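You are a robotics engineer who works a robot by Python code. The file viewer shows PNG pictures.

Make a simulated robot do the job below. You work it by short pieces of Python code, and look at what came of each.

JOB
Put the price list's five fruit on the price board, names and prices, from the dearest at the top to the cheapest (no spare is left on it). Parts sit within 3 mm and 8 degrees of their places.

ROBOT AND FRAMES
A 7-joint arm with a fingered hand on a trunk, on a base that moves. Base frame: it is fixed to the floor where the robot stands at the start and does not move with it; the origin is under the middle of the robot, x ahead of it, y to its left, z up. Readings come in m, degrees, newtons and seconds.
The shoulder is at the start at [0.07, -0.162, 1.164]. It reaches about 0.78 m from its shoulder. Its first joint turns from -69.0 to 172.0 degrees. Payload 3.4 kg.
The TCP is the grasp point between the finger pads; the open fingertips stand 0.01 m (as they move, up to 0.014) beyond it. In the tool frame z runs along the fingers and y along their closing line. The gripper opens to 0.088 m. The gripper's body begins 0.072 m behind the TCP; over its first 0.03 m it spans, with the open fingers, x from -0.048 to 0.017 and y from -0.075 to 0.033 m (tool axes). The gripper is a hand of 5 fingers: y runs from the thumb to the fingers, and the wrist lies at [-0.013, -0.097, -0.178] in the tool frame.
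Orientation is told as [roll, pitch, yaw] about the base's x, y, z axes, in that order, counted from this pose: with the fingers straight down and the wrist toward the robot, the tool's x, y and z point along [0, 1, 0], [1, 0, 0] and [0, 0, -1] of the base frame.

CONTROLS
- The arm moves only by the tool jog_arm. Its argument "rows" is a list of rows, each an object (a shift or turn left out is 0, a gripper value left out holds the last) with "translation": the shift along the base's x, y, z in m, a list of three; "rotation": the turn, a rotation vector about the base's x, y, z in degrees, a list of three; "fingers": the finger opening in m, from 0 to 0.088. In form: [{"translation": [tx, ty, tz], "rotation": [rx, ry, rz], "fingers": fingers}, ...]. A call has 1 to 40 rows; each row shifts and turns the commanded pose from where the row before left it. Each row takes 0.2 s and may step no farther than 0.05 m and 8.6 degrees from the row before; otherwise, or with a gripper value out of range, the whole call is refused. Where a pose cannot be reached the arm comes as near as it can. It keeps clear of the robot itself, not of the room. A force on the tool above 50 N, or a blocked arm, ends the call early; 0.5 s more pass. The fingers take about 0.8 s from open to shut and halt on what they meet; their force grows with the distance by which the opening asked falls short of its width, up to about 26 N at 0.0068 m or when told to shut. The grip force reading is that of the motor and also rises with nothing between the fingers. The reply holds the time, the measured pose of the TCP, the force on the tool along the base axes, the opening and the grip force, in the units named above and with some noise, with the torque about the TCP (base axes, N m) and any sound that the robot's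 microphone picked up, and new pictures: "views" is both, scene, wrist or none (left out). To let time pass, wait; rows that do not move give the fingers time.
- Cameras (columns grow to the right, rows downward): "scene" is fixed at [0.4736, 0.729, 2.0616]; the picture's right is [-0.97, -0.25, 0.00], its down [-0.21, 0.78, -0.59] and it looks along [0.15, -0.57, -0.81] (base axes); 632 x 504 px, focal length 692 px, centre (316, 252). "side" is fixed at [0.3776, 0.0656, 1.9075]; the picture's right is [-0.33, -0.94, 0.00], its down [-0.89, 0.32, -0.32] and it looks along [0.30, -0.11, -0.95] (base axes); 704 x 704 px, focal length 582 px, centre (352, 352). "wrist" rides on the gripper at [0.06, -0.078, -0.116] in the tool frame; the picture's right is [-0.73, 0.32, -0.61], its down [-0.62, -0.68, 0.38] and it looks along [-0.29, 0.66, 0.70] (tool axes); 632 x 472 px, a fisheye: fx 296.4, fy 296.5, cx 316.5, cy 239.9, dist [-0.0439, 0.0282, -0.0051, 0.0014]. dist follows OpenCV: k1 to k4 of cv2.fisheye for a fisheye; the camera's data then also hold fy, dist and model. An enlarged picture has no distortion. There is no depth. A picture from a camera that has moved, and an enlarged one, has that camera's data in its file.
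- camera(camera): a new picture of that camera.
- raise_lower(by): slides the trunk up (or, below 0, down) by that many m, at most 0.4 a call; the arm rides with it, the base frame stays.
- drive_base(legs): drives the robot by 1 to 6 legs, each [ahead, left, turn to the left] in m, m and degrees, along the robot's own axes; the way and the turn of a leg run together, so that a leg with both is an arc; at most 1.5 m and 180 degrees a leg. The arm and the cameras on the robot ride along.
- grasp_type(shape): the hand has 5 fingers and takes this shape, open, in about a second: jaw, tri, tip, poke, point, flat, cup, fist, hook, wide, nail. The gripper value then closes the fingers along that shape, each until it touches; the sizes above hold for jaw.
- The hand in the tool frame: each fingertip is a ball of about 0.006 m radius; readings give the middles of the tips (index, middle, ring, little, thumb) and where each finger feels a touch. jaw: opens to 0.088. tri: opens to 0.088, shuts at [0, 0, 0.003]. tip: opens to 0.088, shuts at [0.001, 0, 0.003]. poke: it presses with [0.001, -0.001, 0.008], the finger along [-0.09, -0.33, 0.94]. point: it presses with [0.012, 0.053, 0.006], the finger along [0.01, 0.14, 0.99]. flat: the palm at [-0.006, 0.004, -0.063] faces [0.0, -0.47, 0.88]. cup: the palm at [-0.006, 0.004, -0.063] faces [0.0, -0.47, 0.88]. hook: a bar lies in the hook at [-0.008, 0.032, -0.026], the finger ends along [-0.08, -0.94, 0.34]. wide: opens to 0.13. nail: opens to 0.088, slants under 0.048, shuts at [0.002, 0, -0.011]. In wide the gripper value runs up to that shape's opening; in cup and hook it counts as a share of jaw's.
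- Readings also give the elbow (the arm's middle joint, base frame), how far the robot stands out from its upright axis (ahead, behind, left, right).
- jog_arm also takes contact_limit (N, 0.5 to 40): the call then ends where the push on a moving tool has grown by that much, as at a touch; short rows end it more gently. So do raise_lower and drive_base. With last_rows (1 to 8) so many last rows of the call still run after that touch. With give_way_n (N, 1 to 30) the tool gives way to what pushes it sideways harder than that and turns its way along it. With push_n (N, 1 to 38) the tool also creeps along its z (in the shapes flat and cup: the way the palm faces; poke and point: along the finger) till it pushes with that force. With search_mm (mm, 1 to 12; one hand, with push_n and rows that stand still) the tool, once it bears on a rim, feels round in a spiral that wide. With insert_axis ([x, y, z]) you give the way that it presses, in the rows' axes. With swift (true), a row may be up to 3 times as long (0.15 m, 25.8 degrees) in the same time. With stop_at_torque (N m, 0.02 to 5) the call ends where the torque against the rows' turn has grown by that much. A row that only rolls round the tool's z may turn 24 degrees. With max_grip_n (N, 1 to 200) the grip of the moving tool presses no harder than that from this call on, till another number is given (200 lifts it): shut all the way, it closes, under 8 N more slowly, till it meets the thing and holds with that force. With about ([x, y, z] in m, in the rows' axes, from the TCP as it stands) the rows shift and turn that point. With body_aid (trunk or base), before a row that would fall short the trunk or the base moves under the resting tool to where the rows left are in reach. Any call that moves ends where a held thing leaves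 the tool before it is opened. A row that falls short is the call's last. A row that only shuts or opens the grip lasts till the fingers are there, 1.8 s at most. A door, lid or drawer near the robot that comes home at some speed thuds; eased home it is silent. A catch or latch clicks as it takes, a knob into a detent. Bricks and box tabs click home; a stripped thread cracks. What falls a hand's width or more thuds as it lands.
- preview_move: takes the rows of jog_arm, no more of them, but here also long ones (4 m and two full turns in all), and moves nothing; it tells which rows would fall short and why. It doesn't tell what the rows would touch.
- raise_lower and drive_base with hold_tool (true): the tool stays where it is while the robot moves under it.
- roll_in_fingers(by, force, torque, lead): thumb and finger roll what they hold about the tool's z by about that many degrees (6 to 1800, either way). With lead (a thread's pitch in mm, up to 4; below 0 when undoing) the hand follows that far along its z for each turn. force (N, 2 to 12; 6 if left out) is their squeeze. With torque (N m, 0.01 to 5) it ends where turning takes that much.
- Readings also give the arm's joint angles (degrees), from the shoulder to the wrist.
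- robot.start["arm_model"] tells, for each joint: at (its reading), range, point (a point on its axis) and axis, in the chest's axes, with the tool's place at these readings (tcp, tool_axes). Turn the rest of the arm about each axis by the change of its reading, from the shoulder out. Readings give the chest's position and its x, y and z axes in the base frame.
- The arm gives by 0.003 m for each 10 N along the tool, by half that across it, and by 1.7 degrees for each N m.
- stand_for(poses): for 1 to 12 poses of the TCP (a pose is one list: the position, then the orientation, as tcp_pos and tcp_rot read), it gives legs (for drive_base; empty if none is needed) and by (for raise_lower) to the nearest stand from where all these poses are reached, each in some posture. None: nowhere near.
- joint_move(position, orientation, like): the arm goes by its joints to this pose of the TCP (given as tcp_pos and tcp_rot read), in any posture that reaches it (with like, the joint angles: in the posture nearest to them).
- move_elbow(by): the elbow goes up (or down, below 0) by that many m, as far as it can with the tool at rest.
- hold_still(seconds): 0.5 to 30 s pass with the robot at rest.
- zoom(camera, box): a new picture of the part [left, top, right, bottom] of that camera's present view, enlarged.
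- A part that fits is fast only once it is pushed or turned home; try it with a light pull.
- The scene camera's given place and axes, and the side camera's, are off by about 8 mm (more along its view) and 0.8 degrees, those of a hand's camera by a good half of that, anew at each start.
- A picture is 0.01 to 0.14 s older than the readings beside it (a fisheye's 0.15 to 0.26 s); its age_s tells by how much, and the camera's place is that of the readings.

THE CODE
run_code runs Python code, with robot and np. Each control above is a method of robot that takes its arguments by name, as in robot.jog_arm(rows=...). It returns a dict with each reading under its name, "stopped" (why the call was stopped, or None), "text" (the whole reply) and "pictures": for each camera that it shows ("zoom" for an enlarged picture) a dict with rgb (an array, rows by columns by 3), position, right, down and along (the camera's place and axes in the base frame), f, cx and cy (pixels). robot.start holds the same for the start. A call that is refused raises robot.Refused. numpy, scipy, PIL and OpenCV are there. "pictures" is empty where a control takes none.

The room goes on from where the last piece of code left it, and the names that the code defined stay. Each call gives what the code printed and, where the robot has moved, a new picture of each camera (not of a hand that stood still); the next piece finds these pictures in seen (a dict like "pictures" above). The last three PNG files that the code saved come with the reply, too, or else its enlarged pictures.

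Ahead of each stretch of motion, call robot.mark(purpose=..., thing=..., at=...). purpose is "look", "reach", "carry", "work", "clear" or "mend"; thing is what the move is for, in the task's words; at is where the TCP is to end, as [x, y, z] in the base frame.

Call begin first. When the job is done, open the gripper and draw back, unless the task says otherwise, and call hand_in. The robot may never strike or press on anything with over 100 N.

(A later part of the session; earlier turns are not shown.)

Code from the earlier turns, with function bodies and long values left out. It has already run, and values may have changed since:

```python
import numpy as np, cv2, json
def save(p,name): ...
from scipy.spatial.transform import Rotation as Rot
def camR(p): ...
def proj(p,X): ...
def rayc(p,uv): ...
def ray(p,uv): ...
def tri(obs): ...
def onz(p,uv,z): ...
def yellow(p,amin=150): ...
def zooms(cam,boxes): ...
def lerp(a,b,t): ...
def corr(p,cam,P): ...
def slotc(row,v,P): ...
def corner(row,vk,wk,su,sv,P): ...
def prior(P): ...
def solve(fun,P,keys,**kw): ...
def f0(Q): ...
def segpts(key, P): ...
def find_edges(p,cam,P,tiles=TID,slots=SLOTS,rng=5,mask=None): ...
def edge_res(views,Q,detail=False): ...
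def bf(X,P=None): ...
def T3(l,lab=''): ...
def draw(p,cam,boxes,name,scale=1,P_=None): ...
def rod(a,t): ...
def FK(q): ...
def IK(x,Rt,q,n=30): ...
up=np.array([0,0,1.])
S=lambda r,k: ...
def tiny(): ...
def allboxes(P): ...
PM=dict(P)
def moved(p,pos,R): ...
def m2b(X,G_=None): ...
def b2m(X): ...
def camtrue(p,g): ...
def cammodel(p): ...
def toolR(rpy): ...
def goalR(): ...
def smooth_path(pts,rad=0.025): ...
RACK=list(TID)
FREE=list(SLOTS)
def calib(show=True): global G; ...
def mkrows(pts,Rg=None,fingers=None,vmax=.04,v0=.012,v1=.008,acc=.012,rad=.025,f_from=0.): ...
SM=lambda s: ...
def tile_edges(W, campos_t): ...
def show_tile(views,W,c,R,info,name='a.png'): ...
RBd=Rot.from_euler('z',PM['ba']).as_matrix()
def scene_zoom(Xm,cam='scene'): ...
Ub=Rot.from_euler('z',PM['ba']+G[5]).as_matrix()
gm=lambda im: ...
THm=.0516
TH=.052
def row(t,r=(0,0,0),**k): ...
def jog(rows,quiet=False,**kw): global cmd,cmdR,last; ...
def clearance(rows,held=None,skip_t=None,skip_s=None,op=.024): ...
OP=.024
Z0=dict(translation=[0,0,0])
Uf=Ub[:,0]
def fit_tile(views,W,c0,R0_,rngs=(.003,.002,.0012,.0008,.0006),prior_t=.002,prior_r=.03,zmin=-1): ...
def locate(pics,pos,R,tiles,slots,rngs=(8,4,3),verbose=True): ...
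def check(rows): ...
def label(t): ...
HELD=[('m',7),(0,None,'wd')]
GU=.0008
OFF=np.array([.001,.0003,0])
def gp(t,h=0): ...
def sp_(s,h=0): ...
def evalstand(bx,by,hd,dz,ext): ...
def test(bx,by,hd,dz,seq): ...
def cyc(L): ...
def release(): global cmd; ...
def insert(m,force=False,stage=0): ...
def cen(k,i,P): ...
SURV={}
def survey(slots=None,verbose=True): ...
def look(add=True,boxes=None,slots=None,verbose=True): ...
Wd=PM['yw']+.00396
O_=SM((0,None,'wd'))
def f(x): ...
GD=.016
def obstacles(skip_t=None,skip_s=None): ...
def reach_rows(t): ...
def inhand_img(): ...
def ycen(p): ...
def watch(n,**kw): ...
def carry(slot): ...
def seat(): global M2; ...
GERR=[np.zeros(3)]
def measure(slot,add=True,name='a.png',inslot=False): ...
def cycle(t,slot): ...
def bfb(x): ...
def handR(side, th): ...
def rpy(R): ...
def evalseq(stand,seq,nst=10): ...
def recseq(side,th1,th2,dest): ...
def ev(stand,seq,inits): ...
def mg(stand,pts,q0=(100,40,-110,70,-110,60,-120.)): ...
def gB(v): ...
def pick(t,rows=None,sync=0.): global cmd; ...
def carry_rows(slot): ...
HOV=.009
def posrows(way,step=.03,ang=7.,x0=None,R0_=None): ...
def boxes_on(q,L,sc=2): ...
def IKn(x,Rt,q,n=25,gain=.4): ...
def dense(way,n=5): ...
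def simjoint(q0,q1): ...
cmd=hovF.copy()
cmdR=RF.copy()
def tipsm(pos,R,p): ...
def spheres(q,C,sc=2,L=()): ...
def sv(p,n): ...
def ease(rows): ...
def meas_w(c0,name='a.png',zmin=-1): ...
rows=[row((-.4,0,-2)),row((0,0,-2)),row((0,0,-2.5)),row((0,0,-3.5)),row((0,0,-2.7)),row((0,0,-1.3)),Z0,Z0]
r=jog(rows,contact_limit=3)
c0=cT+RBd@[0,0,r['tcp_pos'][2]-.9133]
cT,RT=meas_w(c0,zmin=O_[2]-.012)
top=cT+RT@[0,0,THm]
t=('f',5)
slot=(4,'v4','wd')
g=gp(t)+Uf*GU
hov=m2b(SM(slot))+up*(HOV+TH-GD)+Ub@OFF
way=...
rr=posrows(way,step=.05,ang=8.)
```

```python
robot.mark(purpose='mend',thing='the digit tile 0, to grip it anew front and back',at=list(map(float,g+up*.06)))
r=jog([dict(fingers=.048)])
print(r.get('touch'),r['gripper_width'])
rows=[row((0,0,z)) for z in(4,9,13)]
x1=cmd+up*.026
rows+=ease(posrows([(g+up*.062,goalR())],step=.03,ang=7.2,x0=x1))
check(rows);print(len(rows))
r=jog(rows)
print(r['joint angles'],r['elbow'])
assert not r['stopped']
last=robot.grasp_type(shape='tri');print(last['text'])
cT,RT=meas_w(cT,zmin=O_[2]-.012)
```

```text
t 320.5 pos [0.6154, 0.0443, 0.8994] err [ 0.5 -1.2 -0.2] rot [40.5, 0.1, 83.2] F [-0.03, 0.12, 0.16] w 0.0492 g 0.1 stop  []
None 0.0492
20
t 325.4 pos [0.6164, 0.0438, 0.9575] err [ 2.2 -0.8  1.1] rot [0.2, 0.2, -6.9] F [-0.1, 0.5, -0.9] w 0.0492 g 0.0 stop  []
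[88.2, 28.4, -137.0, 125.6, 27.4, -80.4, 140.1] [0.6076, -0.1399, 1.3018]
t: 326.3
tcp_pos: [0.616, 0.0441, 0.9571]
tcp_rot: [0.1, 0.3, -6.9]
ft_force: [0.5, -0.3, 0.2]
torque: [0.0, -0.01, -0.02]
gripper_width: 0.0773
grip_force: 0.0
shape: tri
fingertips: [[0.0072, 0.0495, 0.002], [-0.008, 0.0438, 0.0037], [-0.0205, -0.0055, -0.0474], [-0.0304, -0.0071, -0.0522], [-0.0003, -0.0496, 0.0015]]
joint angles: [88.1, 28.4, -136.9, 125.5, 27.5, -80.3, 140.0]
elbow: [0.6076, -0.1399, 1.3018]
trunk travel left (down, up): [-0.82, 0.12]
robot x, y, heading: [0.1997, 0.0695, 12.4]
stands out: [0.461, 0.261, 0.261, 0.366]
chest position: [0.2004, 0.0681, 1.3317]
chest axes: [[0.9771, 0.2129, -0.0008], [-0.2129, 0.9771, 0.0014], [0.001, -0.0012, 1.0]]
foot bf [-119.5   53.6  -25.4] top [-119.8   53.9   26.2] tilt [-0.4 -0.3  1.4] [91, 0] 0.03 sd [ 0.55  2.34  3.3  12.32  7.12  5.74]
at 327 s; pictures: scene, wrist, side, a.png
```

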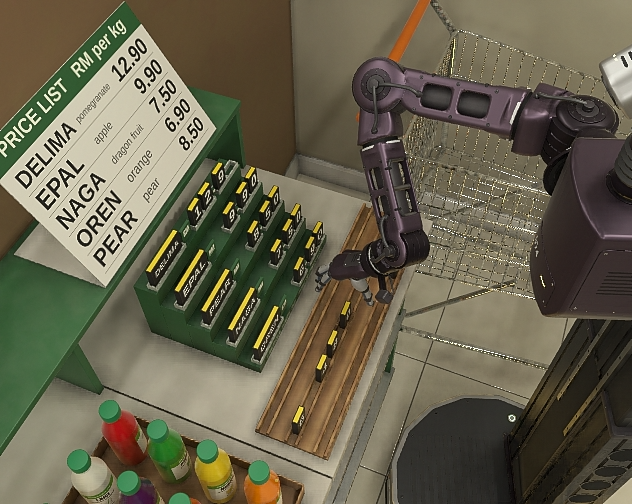

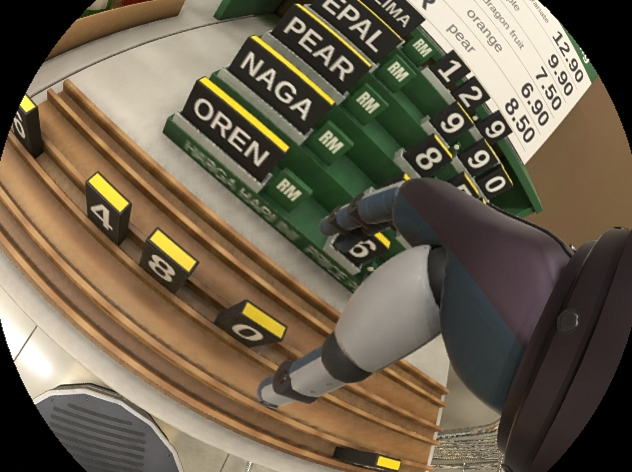

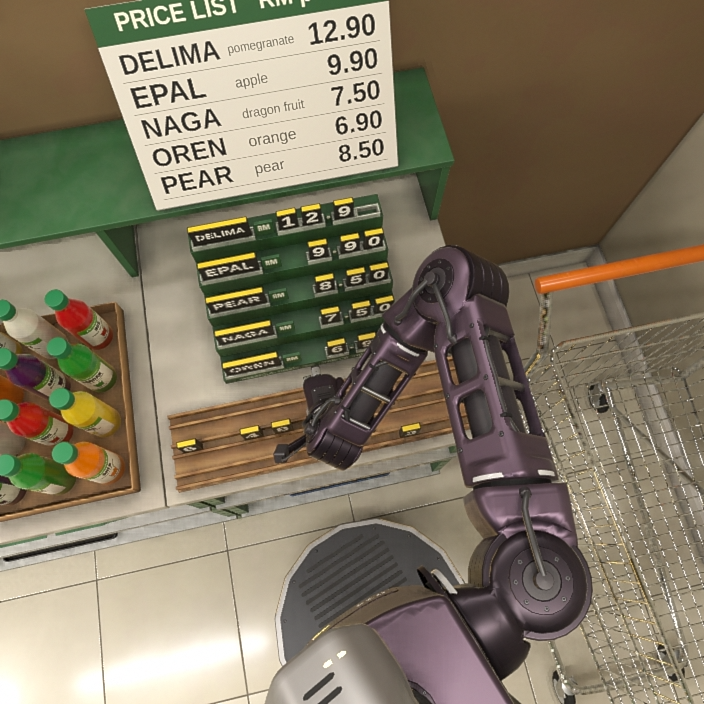

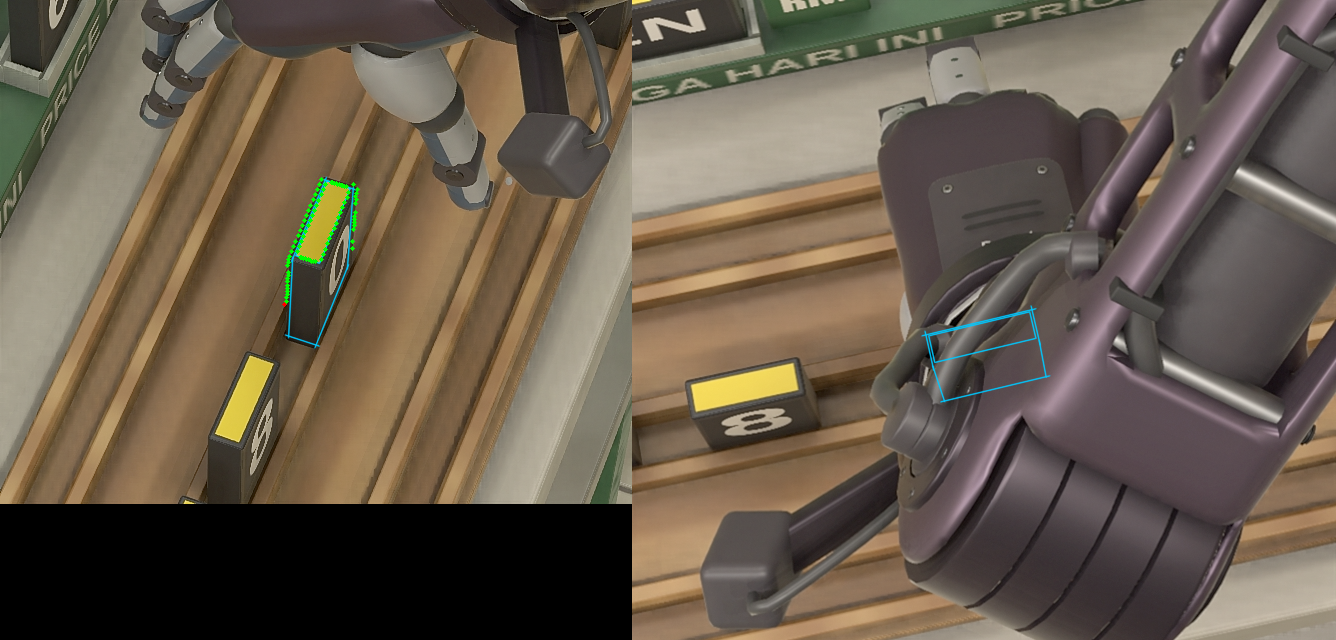

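```python
FALLEN=False
if t not in RACK: RACK.append(t)
rows=mkrows([g],goalR(),fingers=OP,vmax=.016,v0=.005,v1=.003,acc=.004)+[Z0]
pick(t,rows,sync=.5);GERR[0]=last['tcp_pos']-gp(t);print('GERR',np.round(Ub.T@GERR[0]*1000,1))
cT,RT=meas_w(cT,zmin=O_[2]-.012)
w=zooms('wrist',[[220,220,380,380]])[0];sv(w,'b.png')
hov,rows=carry_rows(slot);print(len(rows),np.round([np.linalg.norm(w.get('translation',[0,0,0]))*1000 for w in rows],1));print(robot.preview_move(rows=rows)['text'])
```

```text
digit tile 0 8 [(41.4, ('m', 3), 4, 0), (77.5, ('RM', 0), 7, 4), (78.1, ('tile', (0, None, 'wd')), 7, 5)]
t 331.2 pos [0.6165, 0.0432, 0.8956] err [ 2.3 -1.4  1.2] rot [0.1, 0.3, -6.9] F [-0.4, -0.1, 0.1] w 0.0225 g 0.1 stop  []
t 332.4 pos [0.6165, 0.0432, 0.8957] err [ 2.3 -1.4  1.3] rot [0.1, 0.3, -6.9] F [0.01, 0.18, 0.38] w 0.0062 g 5.0 stop  []
touch [[0.0069, 0.0062, 0.0038], [-0.0071, 0.0058, 0.0027], None, None, [-0.0001, -0.0057, 0.0029]] tips [[0.0063, 0.0102, 0.0037], [-0.0072, 0.0095, 0.0046], [-0.0003, -0.0115, 0.003]] q [78.4, 26.5, -137.4, 115.4, 21.0, -77.2, 140.8] elbow [0.5982, -0.1339, 1.2546]
GERR [ 3.2 -1.1  1.3]
foot bf [-119.3   52.4  -25.9] top [-119.3   53.4   25.7] tilt [-1.  -0.   0.2] [6, 2] 0.03 sd [ 5.43  0.75  1.56 21.7  98.25 95.53]
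back 0.035
22 [ 7.4 12.5 17.6 22.7 26.9 32.9 37.1 37.1 37.1 37.1 37.1 37.1 32.5 27.3
 22.  16.7 11.9  7.   1.9  0.   0.   0. ]
every row is in reach
fingertips at the last pose, as now bent (base frame): [[0.918, -0.14, 1.069], [0.916, -0.154, 1.069], [0.898, -0.166, 1.121], [0.896, -0.174, 1.127], [0.896, -0.144, 1.07]]
at 332 s; pictures: scene, wrist, side, a.png, b.png
```

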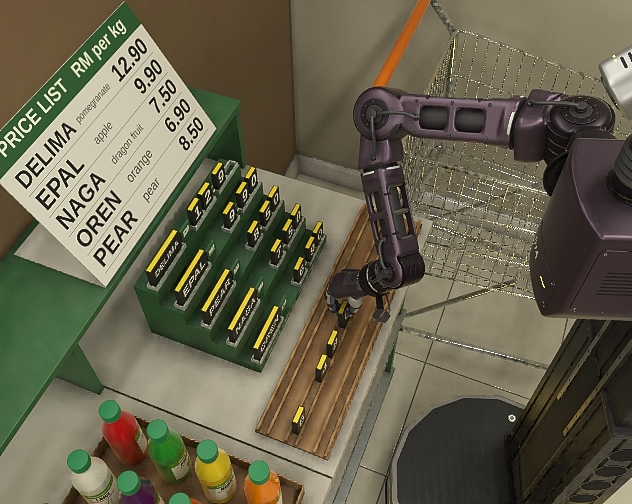

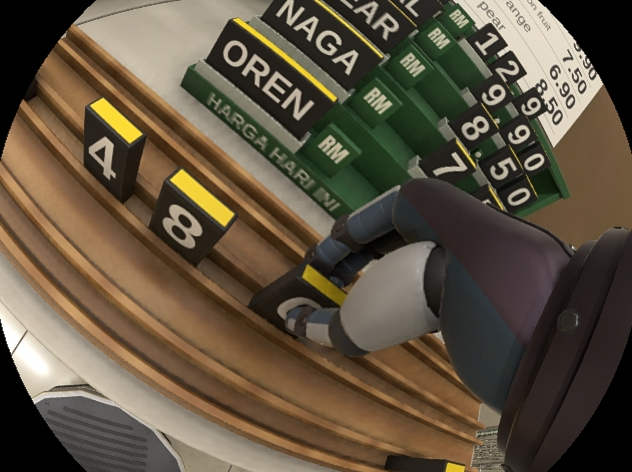

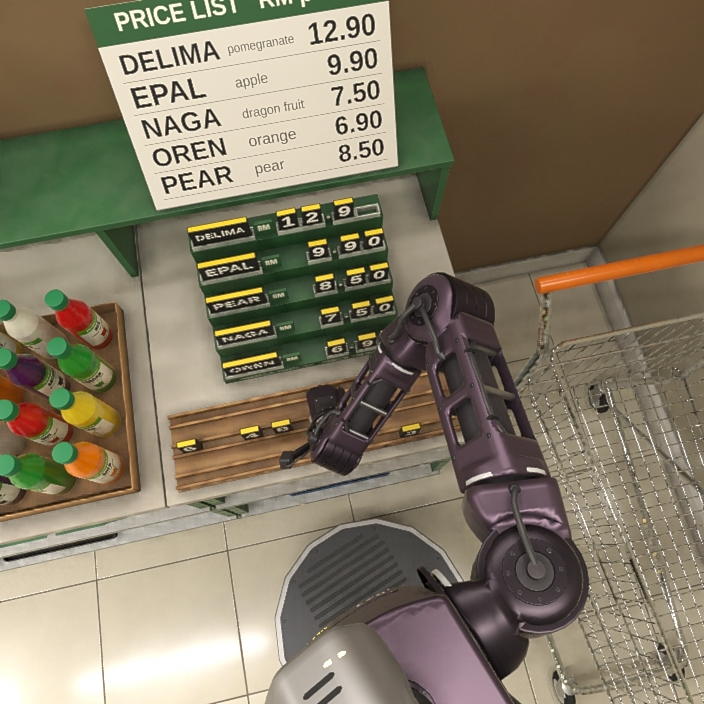

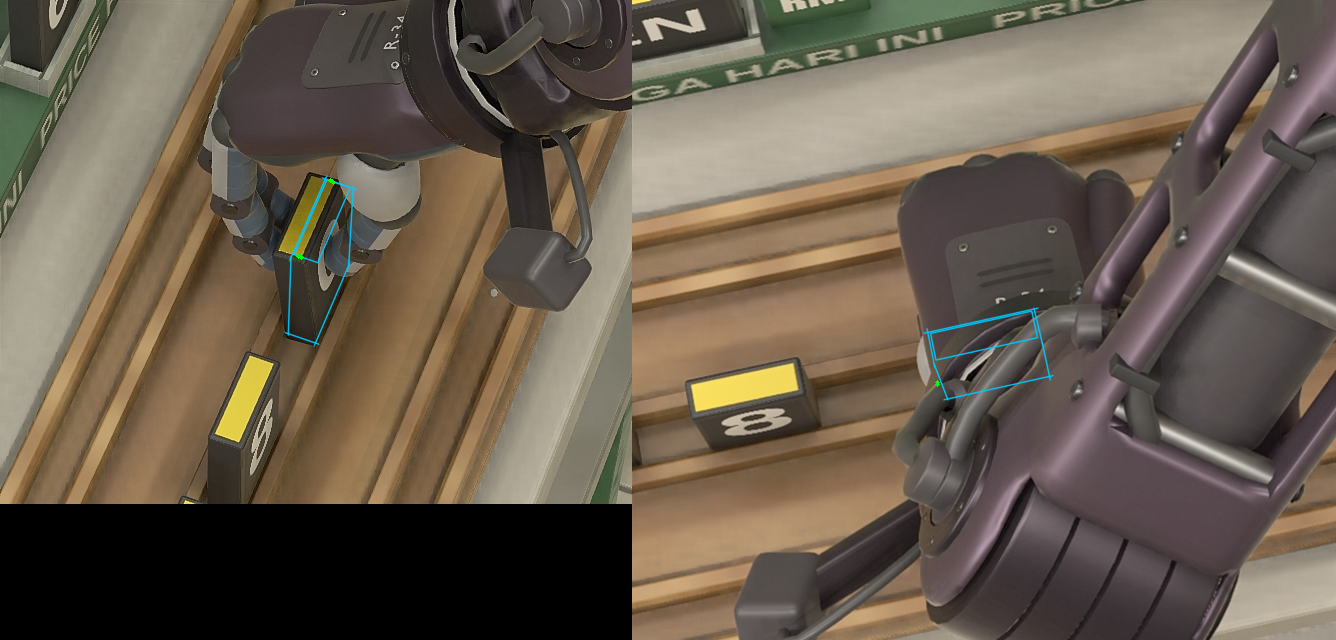

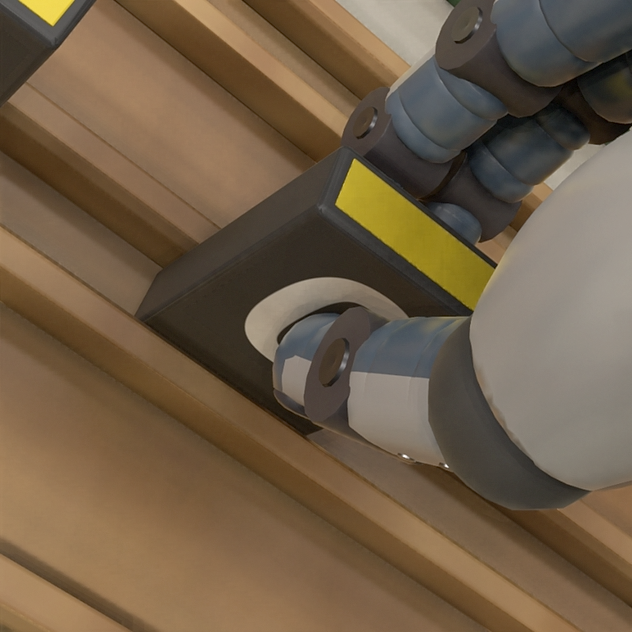

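```python
foot=O_+RBd@np.array([-.1198,.0538,-.0245])
views=[scene_zoom(foot+up*.03,'scene')]
best=None
for a_ in(4,6,8):
    Ri=RBd@Rot.from_euler('y',a_,degrees=True).as_matrix()
    try: o=fit_tile_w(views,Wd,foot,Ri,prior_r=.05,prior_t=.001,zmin=O_[2]-.012)
    except Exception as e: print(e);continue
    c,Rt_,info=o;print(a_,np.round(bf(c,PM)*1000,1),np.round(np.degrees(Rot.from_matrix(RBd.T@Rt_).as_rotvec()),1),info['n'],info['med'])
    if best is None or sum(info['n'])>sum(best[2]['n']): best=o
show_tile(views,Wd,*best,'a.png')
print('tcp',np.round(bf(b2m(np.array(last['tcp_pos'])),PM)*1000,1),'cmd',np.round(bf(b2m(cmd),PM)*1000,1))
```

```text
4 [-119.8   53.5  -24.3] [-1.   6.2  0. ] [64] 0.033506239612311736
6 [-119.7   53.3  -24.6] [-1.   6.2 -0. ] [64] 0.035468155269618766
8 [-119.7   53.1  -24.9] [-1.1  6.2 -0. ] [64] 0.028352613634103595
tcp [-116.6   52.9   12.1] cmd [-117.9   53.4   11.5]
at 332 s; pictures: a.png
```

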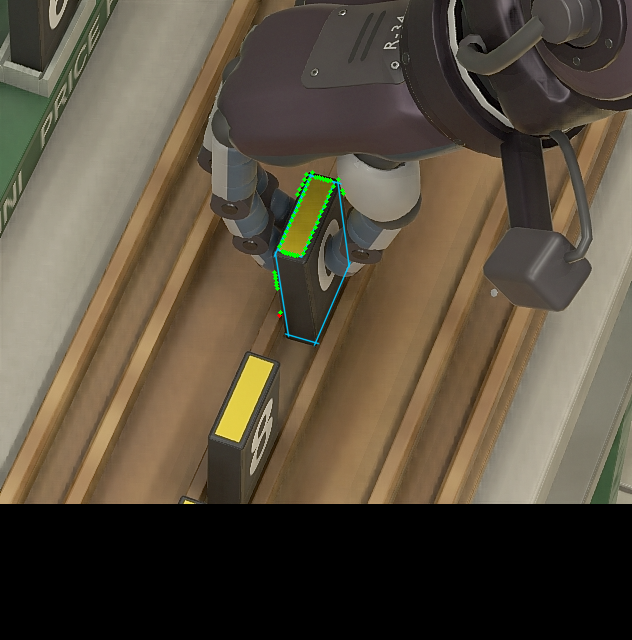

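```python
robot.mark(purpose='carry',thing='digit tile 0 to its slot on the price board',at=list(map(float,hov-up*(HOV+.011))))
r=jog([row((-1.6,0,0)),row((-1.3,0,.5)),row((0,0,1.5))])
print(r['touch'],[r['fingertips'][i] for i in(0,1,4)])
views=[scene_zoom(foot+up*.03,'scene')];best=None
for a_ in(0,2,4,6):
    Ri=RBd@Rot.from_euler('y',a_,degrees=True).as_matrix()
    try: o=fit_tile_w(views,Wd,foot+up*.002,Ri,prior_r=.05,prior_t=.001,zmin=O_[2]-.012)
    except Exception as e: continue
    if best is None or sum(o[2]['n'])>sum(best[2]['n']): best=o
c,Rt_,info=best;print(np.round(bf(c,PM)*1000,1),np.round(np.degrees(Rot.from_matrix(RBd.T@Rt_).as_rotvec()),1),info['n'],info['med'])
show_tile(views,Wd,*best,'a.png')
```

```text
t 333.2 pos [0.6139, 0.0447, 0.8966] err [ 1.4  0.5 -0.5] rot [0.1, 0.3, -6.9] F [0.1, 0.2, 0.0] w 0.0065 g 4.7 stop  []
[[0.0071, 0.0048, 0.0025], [-0.0076, 0.0046, 0.0033], None, None, [-0.0007, -0.0072, 0.003]] [[0.0067, 0.0094, 0.0026], [-0.0083, 0.0097, 0.004], [-0.0003, -0.0115, 0.003]]
[-120.1   53.6  -22.9] [-0.8  1.7 -0. ] [65] 0.033125336219599594
at 333 s; pictures: scene, wrist, side, a.png
```

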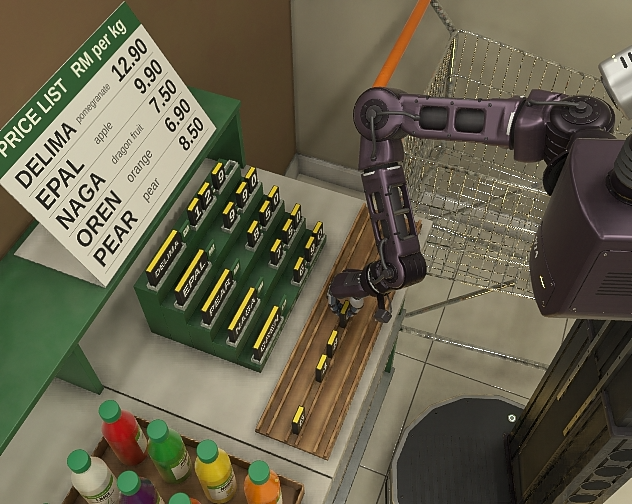

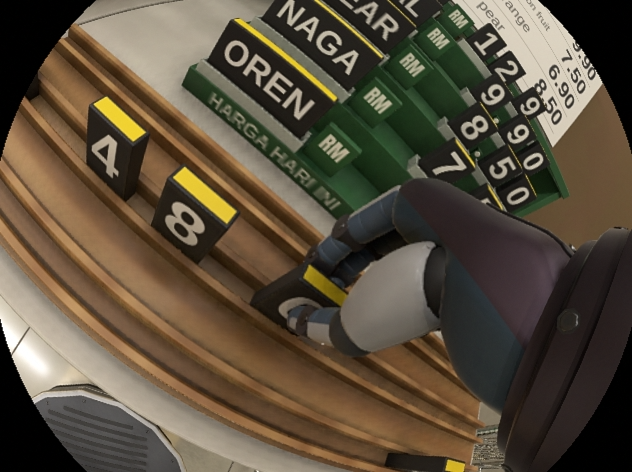

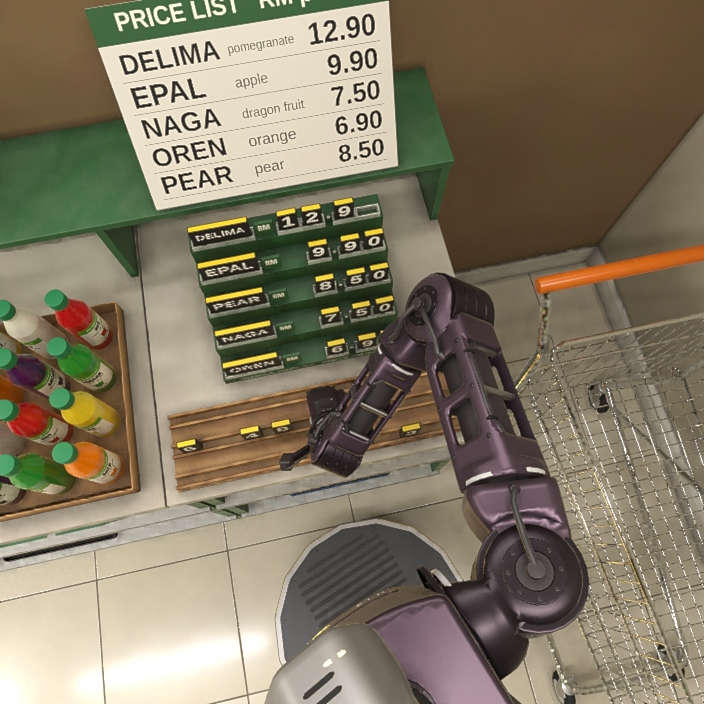

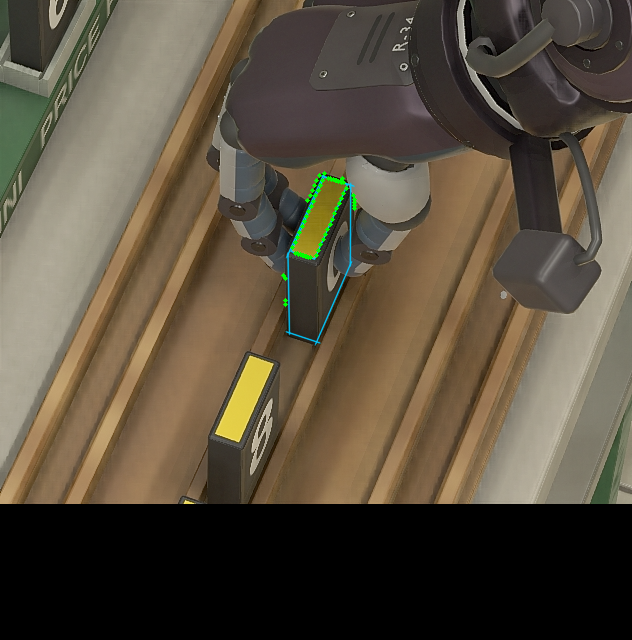

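```python
GERR[0]=Ub@np.array([.0005,0,.001])
M=carry(slot)
print(last['touch'],last['elbow'])
```

```text
back 0.035
22 [(6.3, ('tile', (4, 'v3', 'wd')), 15, 23), (9.6, ('frame', (4, 'v3', 'wd')), 19, 23), (19.1, ('tile', (3, 'v3', 'wd')), 12, 19)]
t 338.5 pos [0.9071, -0.147, 1.0752] err [ 0.7 -1.8  2.5] rot [0.1, 0.0, -6.9] F [0.18, 0.25, -0.19] w 0.0074 g 4.8 stop  []
q [94.3, 46.3, -118.2, 63.0, 74.9, -40.7, 50.3]
locate n 637 med mrad 0.2 shift mm [ 0.2  1.1 -1.8] rot mrad [-1.8 -0.6 -0.5]
tile bottom vs slot (u,v,z) mm [-0.1  1.2 10.2] tilt [-1.1  4.  -1.3] in hand [-1.1  2.5 -1.2] n [87, 98] med 0.05
[[0.0069, 0.0049, 0.0022], [-0.0066, 0.0049, 0.0031], None, None, [0.0006, -0.0068, 0.0035]] [0.5712, -0.2274, 1.3373]
at 339 s; pictures: scene, wrist, side, a.png
```

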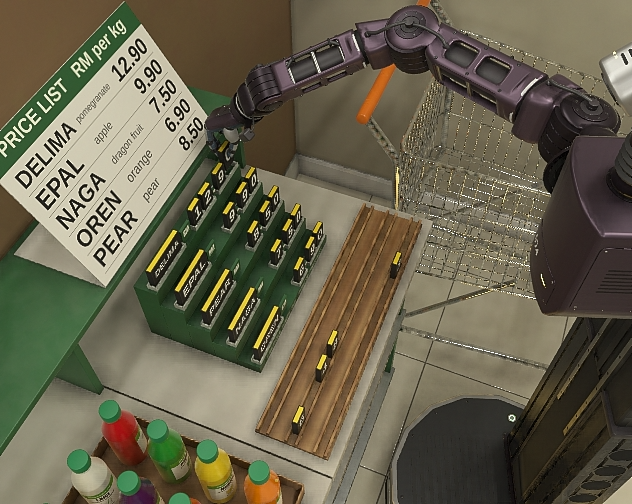

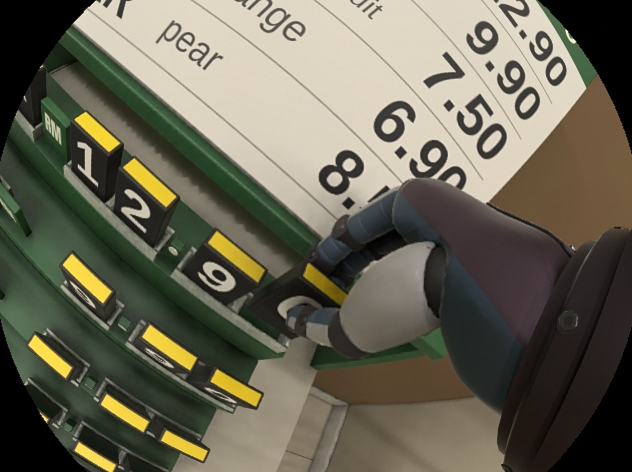

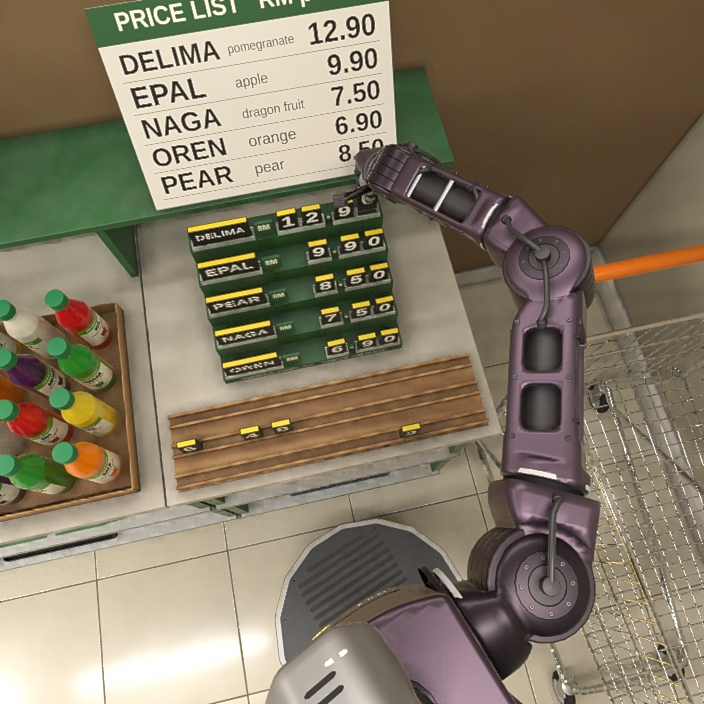

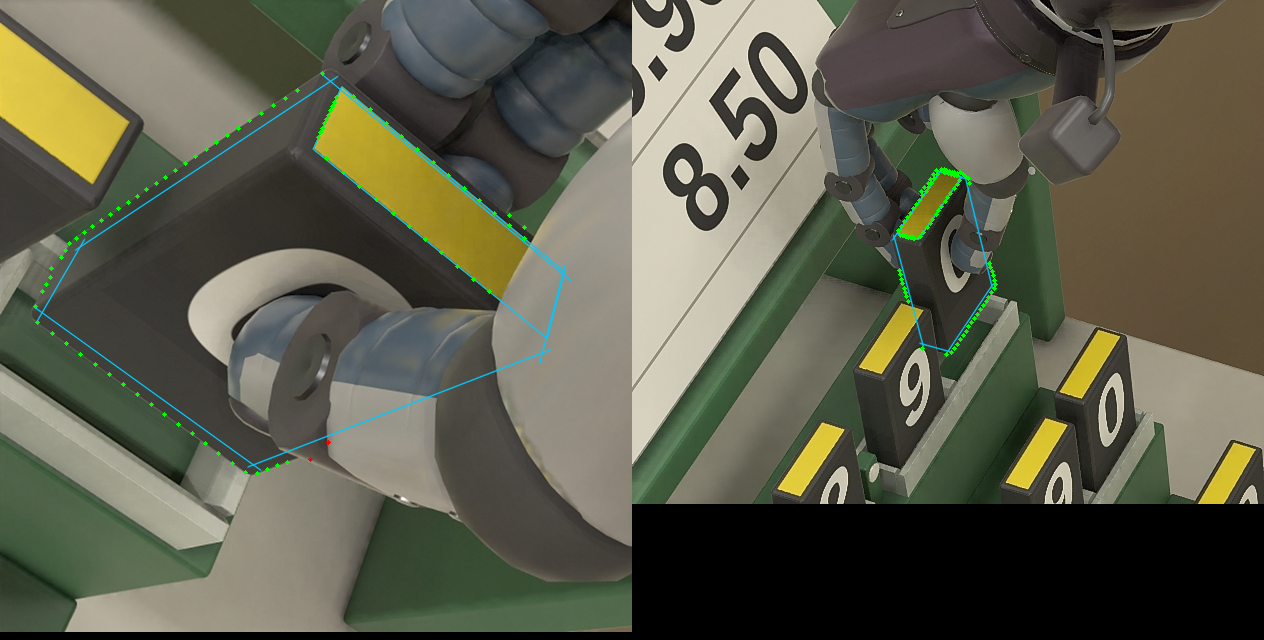

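```python
M2=insert(M)
print(last.get('touch'))
```

```text
corr0 [-1.9 -2.  -0. ] [ 0. -4.  0.]
t 339.5 pos [0.9043, -0.146, 1.0639] err [ 0.1  0.9 -0.8] rot [0.0, -4.0, -7.1] F [0.61, 0.16, -0.3] w 0.006 g 4.7 stop  []
locate n 593 med mrad 0.22 shift mm [ 0.5  1.  -0. ] rot mrad [-0.   0.3  0.6]
tile bottom vs slot (u,v,z) mm [1.7 0.1 0. ] tilt [-1.  -1.3 -0.1] in hand [ 1.1  0.9 -0.2] n [85, 94] med 0.13
Traceback (most recent call last):
  File "code102", line 1, in <module>
    M2=insert(M)
  File "code45", line 17, in insert
    return insert(measure(slot,add=False,name='a.png'),force,1)
  File "code45", line 10, in insert
    assert force or (sum(info['n'])>90 and min(info['n'])>25 and info['med']<.13 and np.abs(d[:2]).max()<.005 and np.abs(rv).max()<5),'check fit'
           ^^^^^^^^^^^^^^^^^^^^^^^^^^^^^^^^^^^^^^^^^^^^^^^^^^^^^^^^^^^^^^^^^^^^^^^^^^^^^^^^^^^^^^^^^^^^^^^^^^^^^^^^^^^^^^^^^^^^^^^^^^
AssertionError: check fit
at 340 s; pictures: scene, wrist, side, a.png
```

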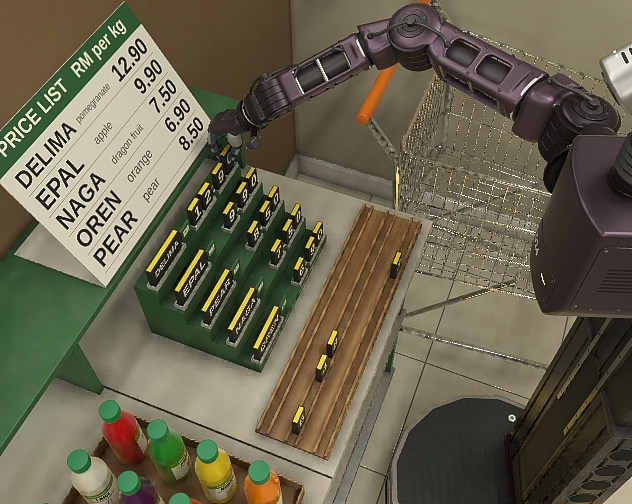

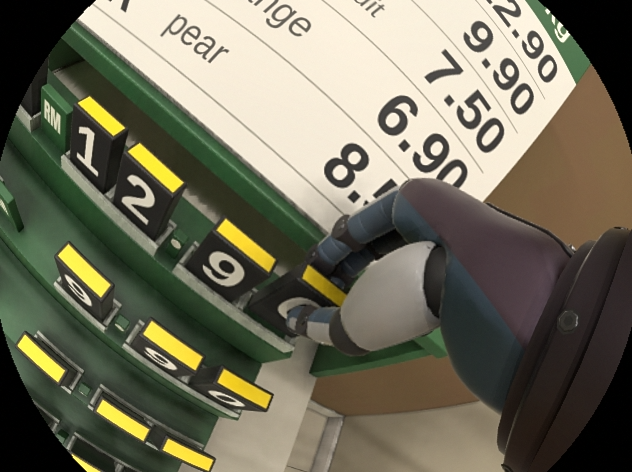

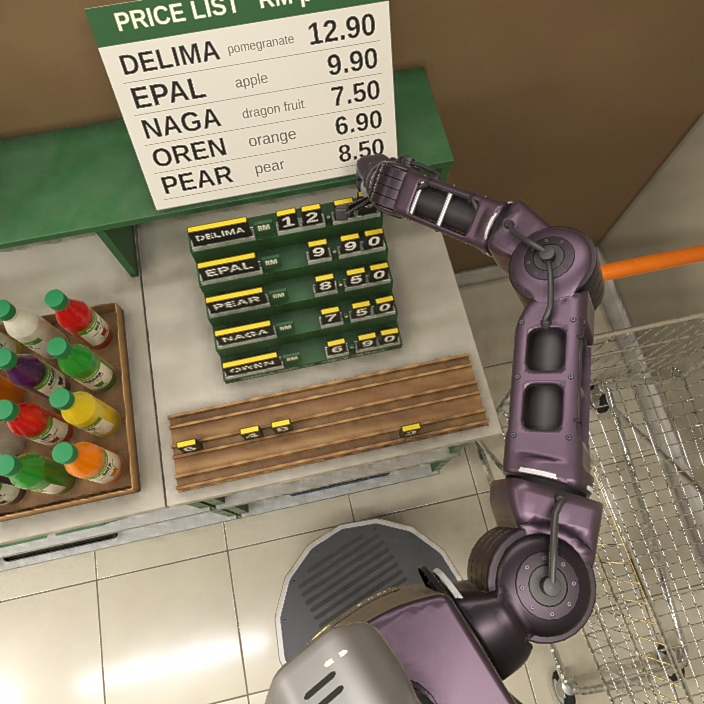

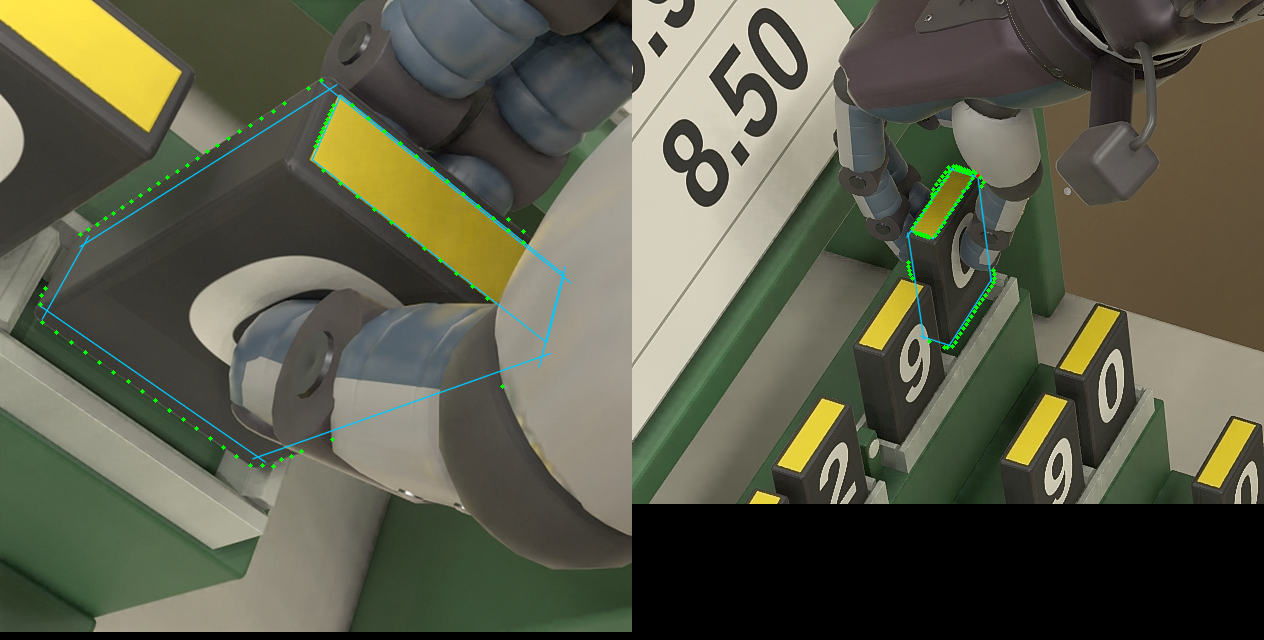

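```python
M=measure(slot,add=False,name='a.png')
print(last['touch'],last['ft_force'],np.round(Ub.T@(last['tcp_pos']-cmd)*1000,1))
```

```text
locate n 586 med mrad 0.21 shift mm [ 0.5  1.  -0. ] rot mrad [-0.   0.3  0.6]
tile bottom vs slot (u,v,z) mm [1.7 0.1 0. ] tilt [-1.  -1.3 -0. ] in hand [ 1.1  0.9 -0.2] n [83, 93] med 0.13
[[0.0067, 0.0052, 0.0023], [-0.0069, 0.0045, 0.0035], None, None, [-0.0009, -0.007, 0.0028]] [0.2, 0.7, 0.5] [-0.   1.  -0.8]
at 340 s; pictures: a.png
```

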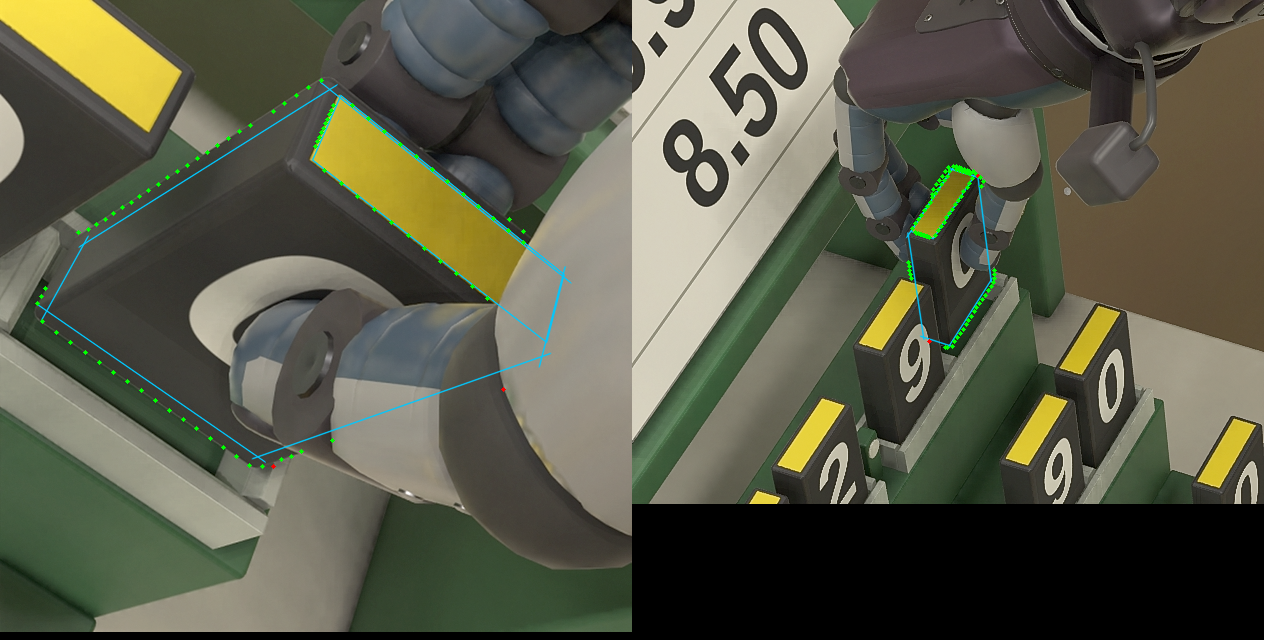

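```python
rows=[row((-1.3,0.1,0.2),(0,.7,0)),row((0,0,-.8)),row((0,0,-1.6)),row((0,0,-2.3)),row((0,0,-3.2)),row((0,0,-2.6)),row((0,0,-1.2)),Z0]
r=jog(rows,contact_limit=4)
M2=measure(slot,add=False,inslot=True,name='b.png');print(last['touch'])
```

```text
t 341.3 pos [0.904, -0.1484, 1.0556] err [ 1.1 -1.7  2.4] rot [0.0, -3.4, -7.0] F [0.2, -1.1, 0.3] w 0.0057 g 5.3 stop  []
locate n 564 med mrad 0.2 shift mm [0.7 0.  0.9] rot mrad [-0.6  0.8 -0.8]
tile bottom vs slot (u,v,z) mm [-0.2 -0.7 -9.2] tilt [ 0.3 -0.8 -0.1] in hand [-0.3  2.5 -1.2] n [52, 69] med 0.05
[[0.0072, 0.0046, 0.0031], [-0.0071, 0.0054, 0.0035], None, None, [-0.0002, -0.0073, 0.0026]]
at 341 s; pictures: scene, wrist, side, b.png
```

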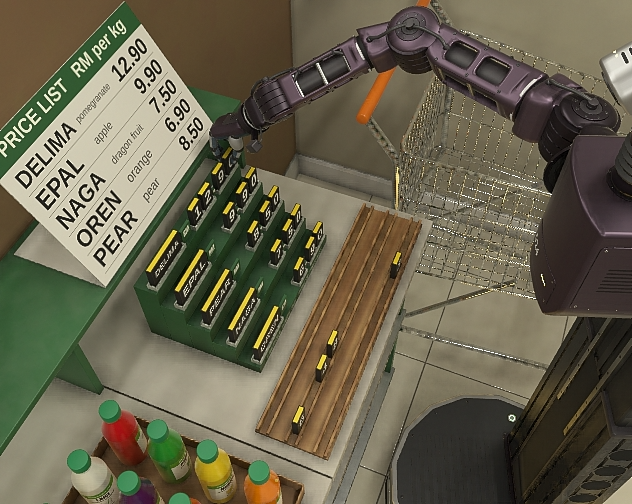

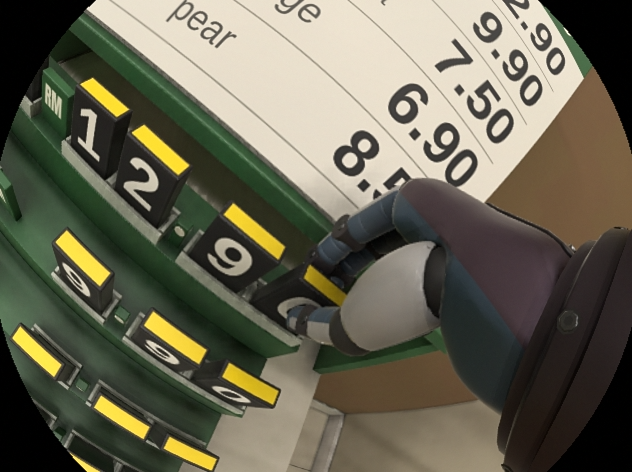

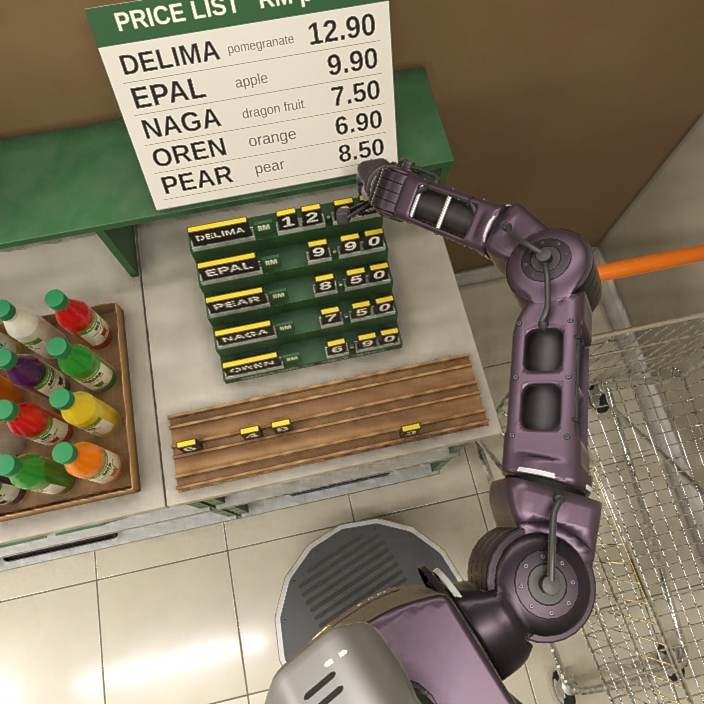

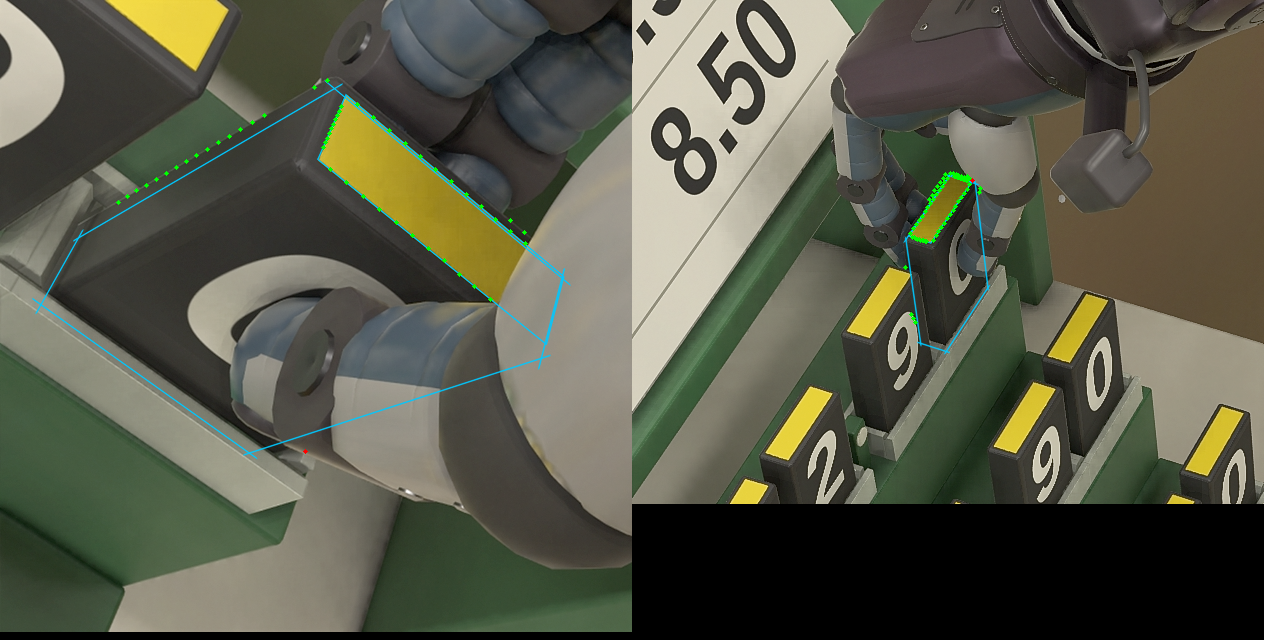

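```python
r=jog([row((0,0,-.8)),row((0,0,-.5))],contact_limit=4)
M2=measure(slot,add=False,inslot=True,name='b.png')
assert M2[3][2]<-.0085 and np.abs(M2[4]).max()<4
release()
endp=np.array([.68,-.21,1.15])
rows=mkrows([cmd+up*.055,cmd+up*.085-Uf*.06,endp],goalR(),vmax=.04,v0=.008,v1=.008,acc=.008,rad=.024)
cl=clearance(rows,skip_s=slot);print(len(rows),[(float(c[0]),)+c[1:] for c in cl]);check(rows)
robot.mark(purpose='clear',thing='the price board',at=list(map(float,endp)))
r=jog(rows);print(r['joint angles'],r['elbow'])
SURV.clear();survey()
```

```text
t 342.1 pos [0.903, -0.1477, 1.0526] err [ 0.1 -1.   0.7] rot [-0.1, -3.4, -6.8] F [0.2, -0.1, 0.7] w 0.0057 g 4.9 stop  []
locate n 567 med mrad 0.22 shift mm [1.  1.1 1.1] rot mrad [ 0.2 -0.4 -1.9]
tile bottom vs slot (u,v,z) mm [ -1.2  -0.1 -10.3] tilt [-0.1 -0.6 -0.3] in hand [-0.3  2.5  0.7] n [53, 67] med 0.13
t 343.6 pos [0.9028, -0.1479, 1.0522] err [-0.1 -1.2  0.3] rot [-0.1, -3.4, -6.9] F [0.13, 0.13, 0.49] w 0.0219 g 0.0 stop  []
12 [(14.9, ('tile', (4, 'v3', 'wd')), 1, 0), (18.5, ('tile', (3, 'v4', 'wd')), 0, 6), (21.2, ('frame', (4, 'v3', 'wd')), 0, 0)]
t 347.1 pos [0.6819, -0.2108, 1.1508] err [ 1.9 -0.8  0.8] rot [0.0, -0.3, -7.0] F [-0.1, -0.4, 0.1] w 0.0218 g 0.0 stop  []
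[118.2, 93.8, -117.7, 126.4, 57.9, -69.6, 57.7] [0.3799, -0.3765, 1.3247]
 survey (0, 'vn') name plate OREN top off mm [-0.1  0.4 -0.1] yaw 0.5 edges [4, 4]
 survey (0, None) digit tile 6 top off mm [ 0.1  0.4 -0.1] yaw 1.2 edges [4, 4]
 survey (0, 'v3') digit tile 9 top off mm [-0.5 -0.4 -0.1] yaw 0.0 edges [4, 4]
 survey (0, 'v4') digit tile 0 top off mm [-0.  -0.3 -0.1] yaw -1.1 edges [4, 4]
 survey (1, 'vn') name plate NAGA top off mm [-0.5 -0.5 -0.1] yaw 0.0 edges [4, 4]
 survey (1, None) digit tile 7 top off mm [ 0.2  0.5 -0. ] yaw -0.7 edges [4, 4]
 survey (1, 'v3') digit tile 5 top off mm [-0.4  0.5 -0.1] yaw -0.3 edges [4, 4]
 survey (1, 'v4') digit tile 0 top off mm [ 0.1 -0.3 -0.1] yaw 1.2 edges [4, 4]
 survey (2, None) digit tile 8 top off mm [-0.4 -0.4 -0.1] yaw 0.3 edges [4, 4]
 survey (2, 'vn') name plate PEAR top off mm [-0.2  0.5 -0.2] yaw 0.0 edges [4, 4]
 survey (2, 'v3') digit tile 5 top off mm [-0.2 -0.  -0.1] yaw -0.3 edges [4, 4]
 survey (2, 'v4') digit tile 0 top off mm [ 0.4  0.1 -0.1] yaw 0.0 edges [4, 4]
 survey (3, 'vn') name plate EPAL top off mm [-0.1 -0.4 -0.1] yaw 0.3 edges [4, 4]
 survey (3, None) digit tile 9 top off mm [ 0.3  0.2 -0. ] yaw -0.2 edges [4, 4]
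 survey (3, 'v3') digit tile 9 top off mm [-0.5  0.  -0.1] yaw 0.1 edges [4, 4]
 survey (3, 'v4') digit tile 0 top off mm [ 0.3 -0.3 -0.1] yaw -0.0 edges [4, 4]
 survey (4, 'vn') name plate DELIMA top off mm [ 0.4  0.5 -0.2] yaw 0.1 edges [4, 4]
 survey (4, 'v1') digit tile 1 top off mm [-0.   0.2 -0.2] yaw 1.7 edges [4, 4]
 survey (4, None) digit tile 2 top off mm [-0.4  0.3 -0.1] yaw -0.3 edges [4, 4]
 survey (4, 'v3') digit tile 9 top off mm [-0.4  0.5 -0.1] yaw -0.0 edges [4, 4]
 survey (4, 'v4') digit tile 0 top off mm [-0.2 -0.4 -0.1] yaw 0.0 edges [4, 4]
at 347 s; pictures: scene, wrist, side, b.png
```

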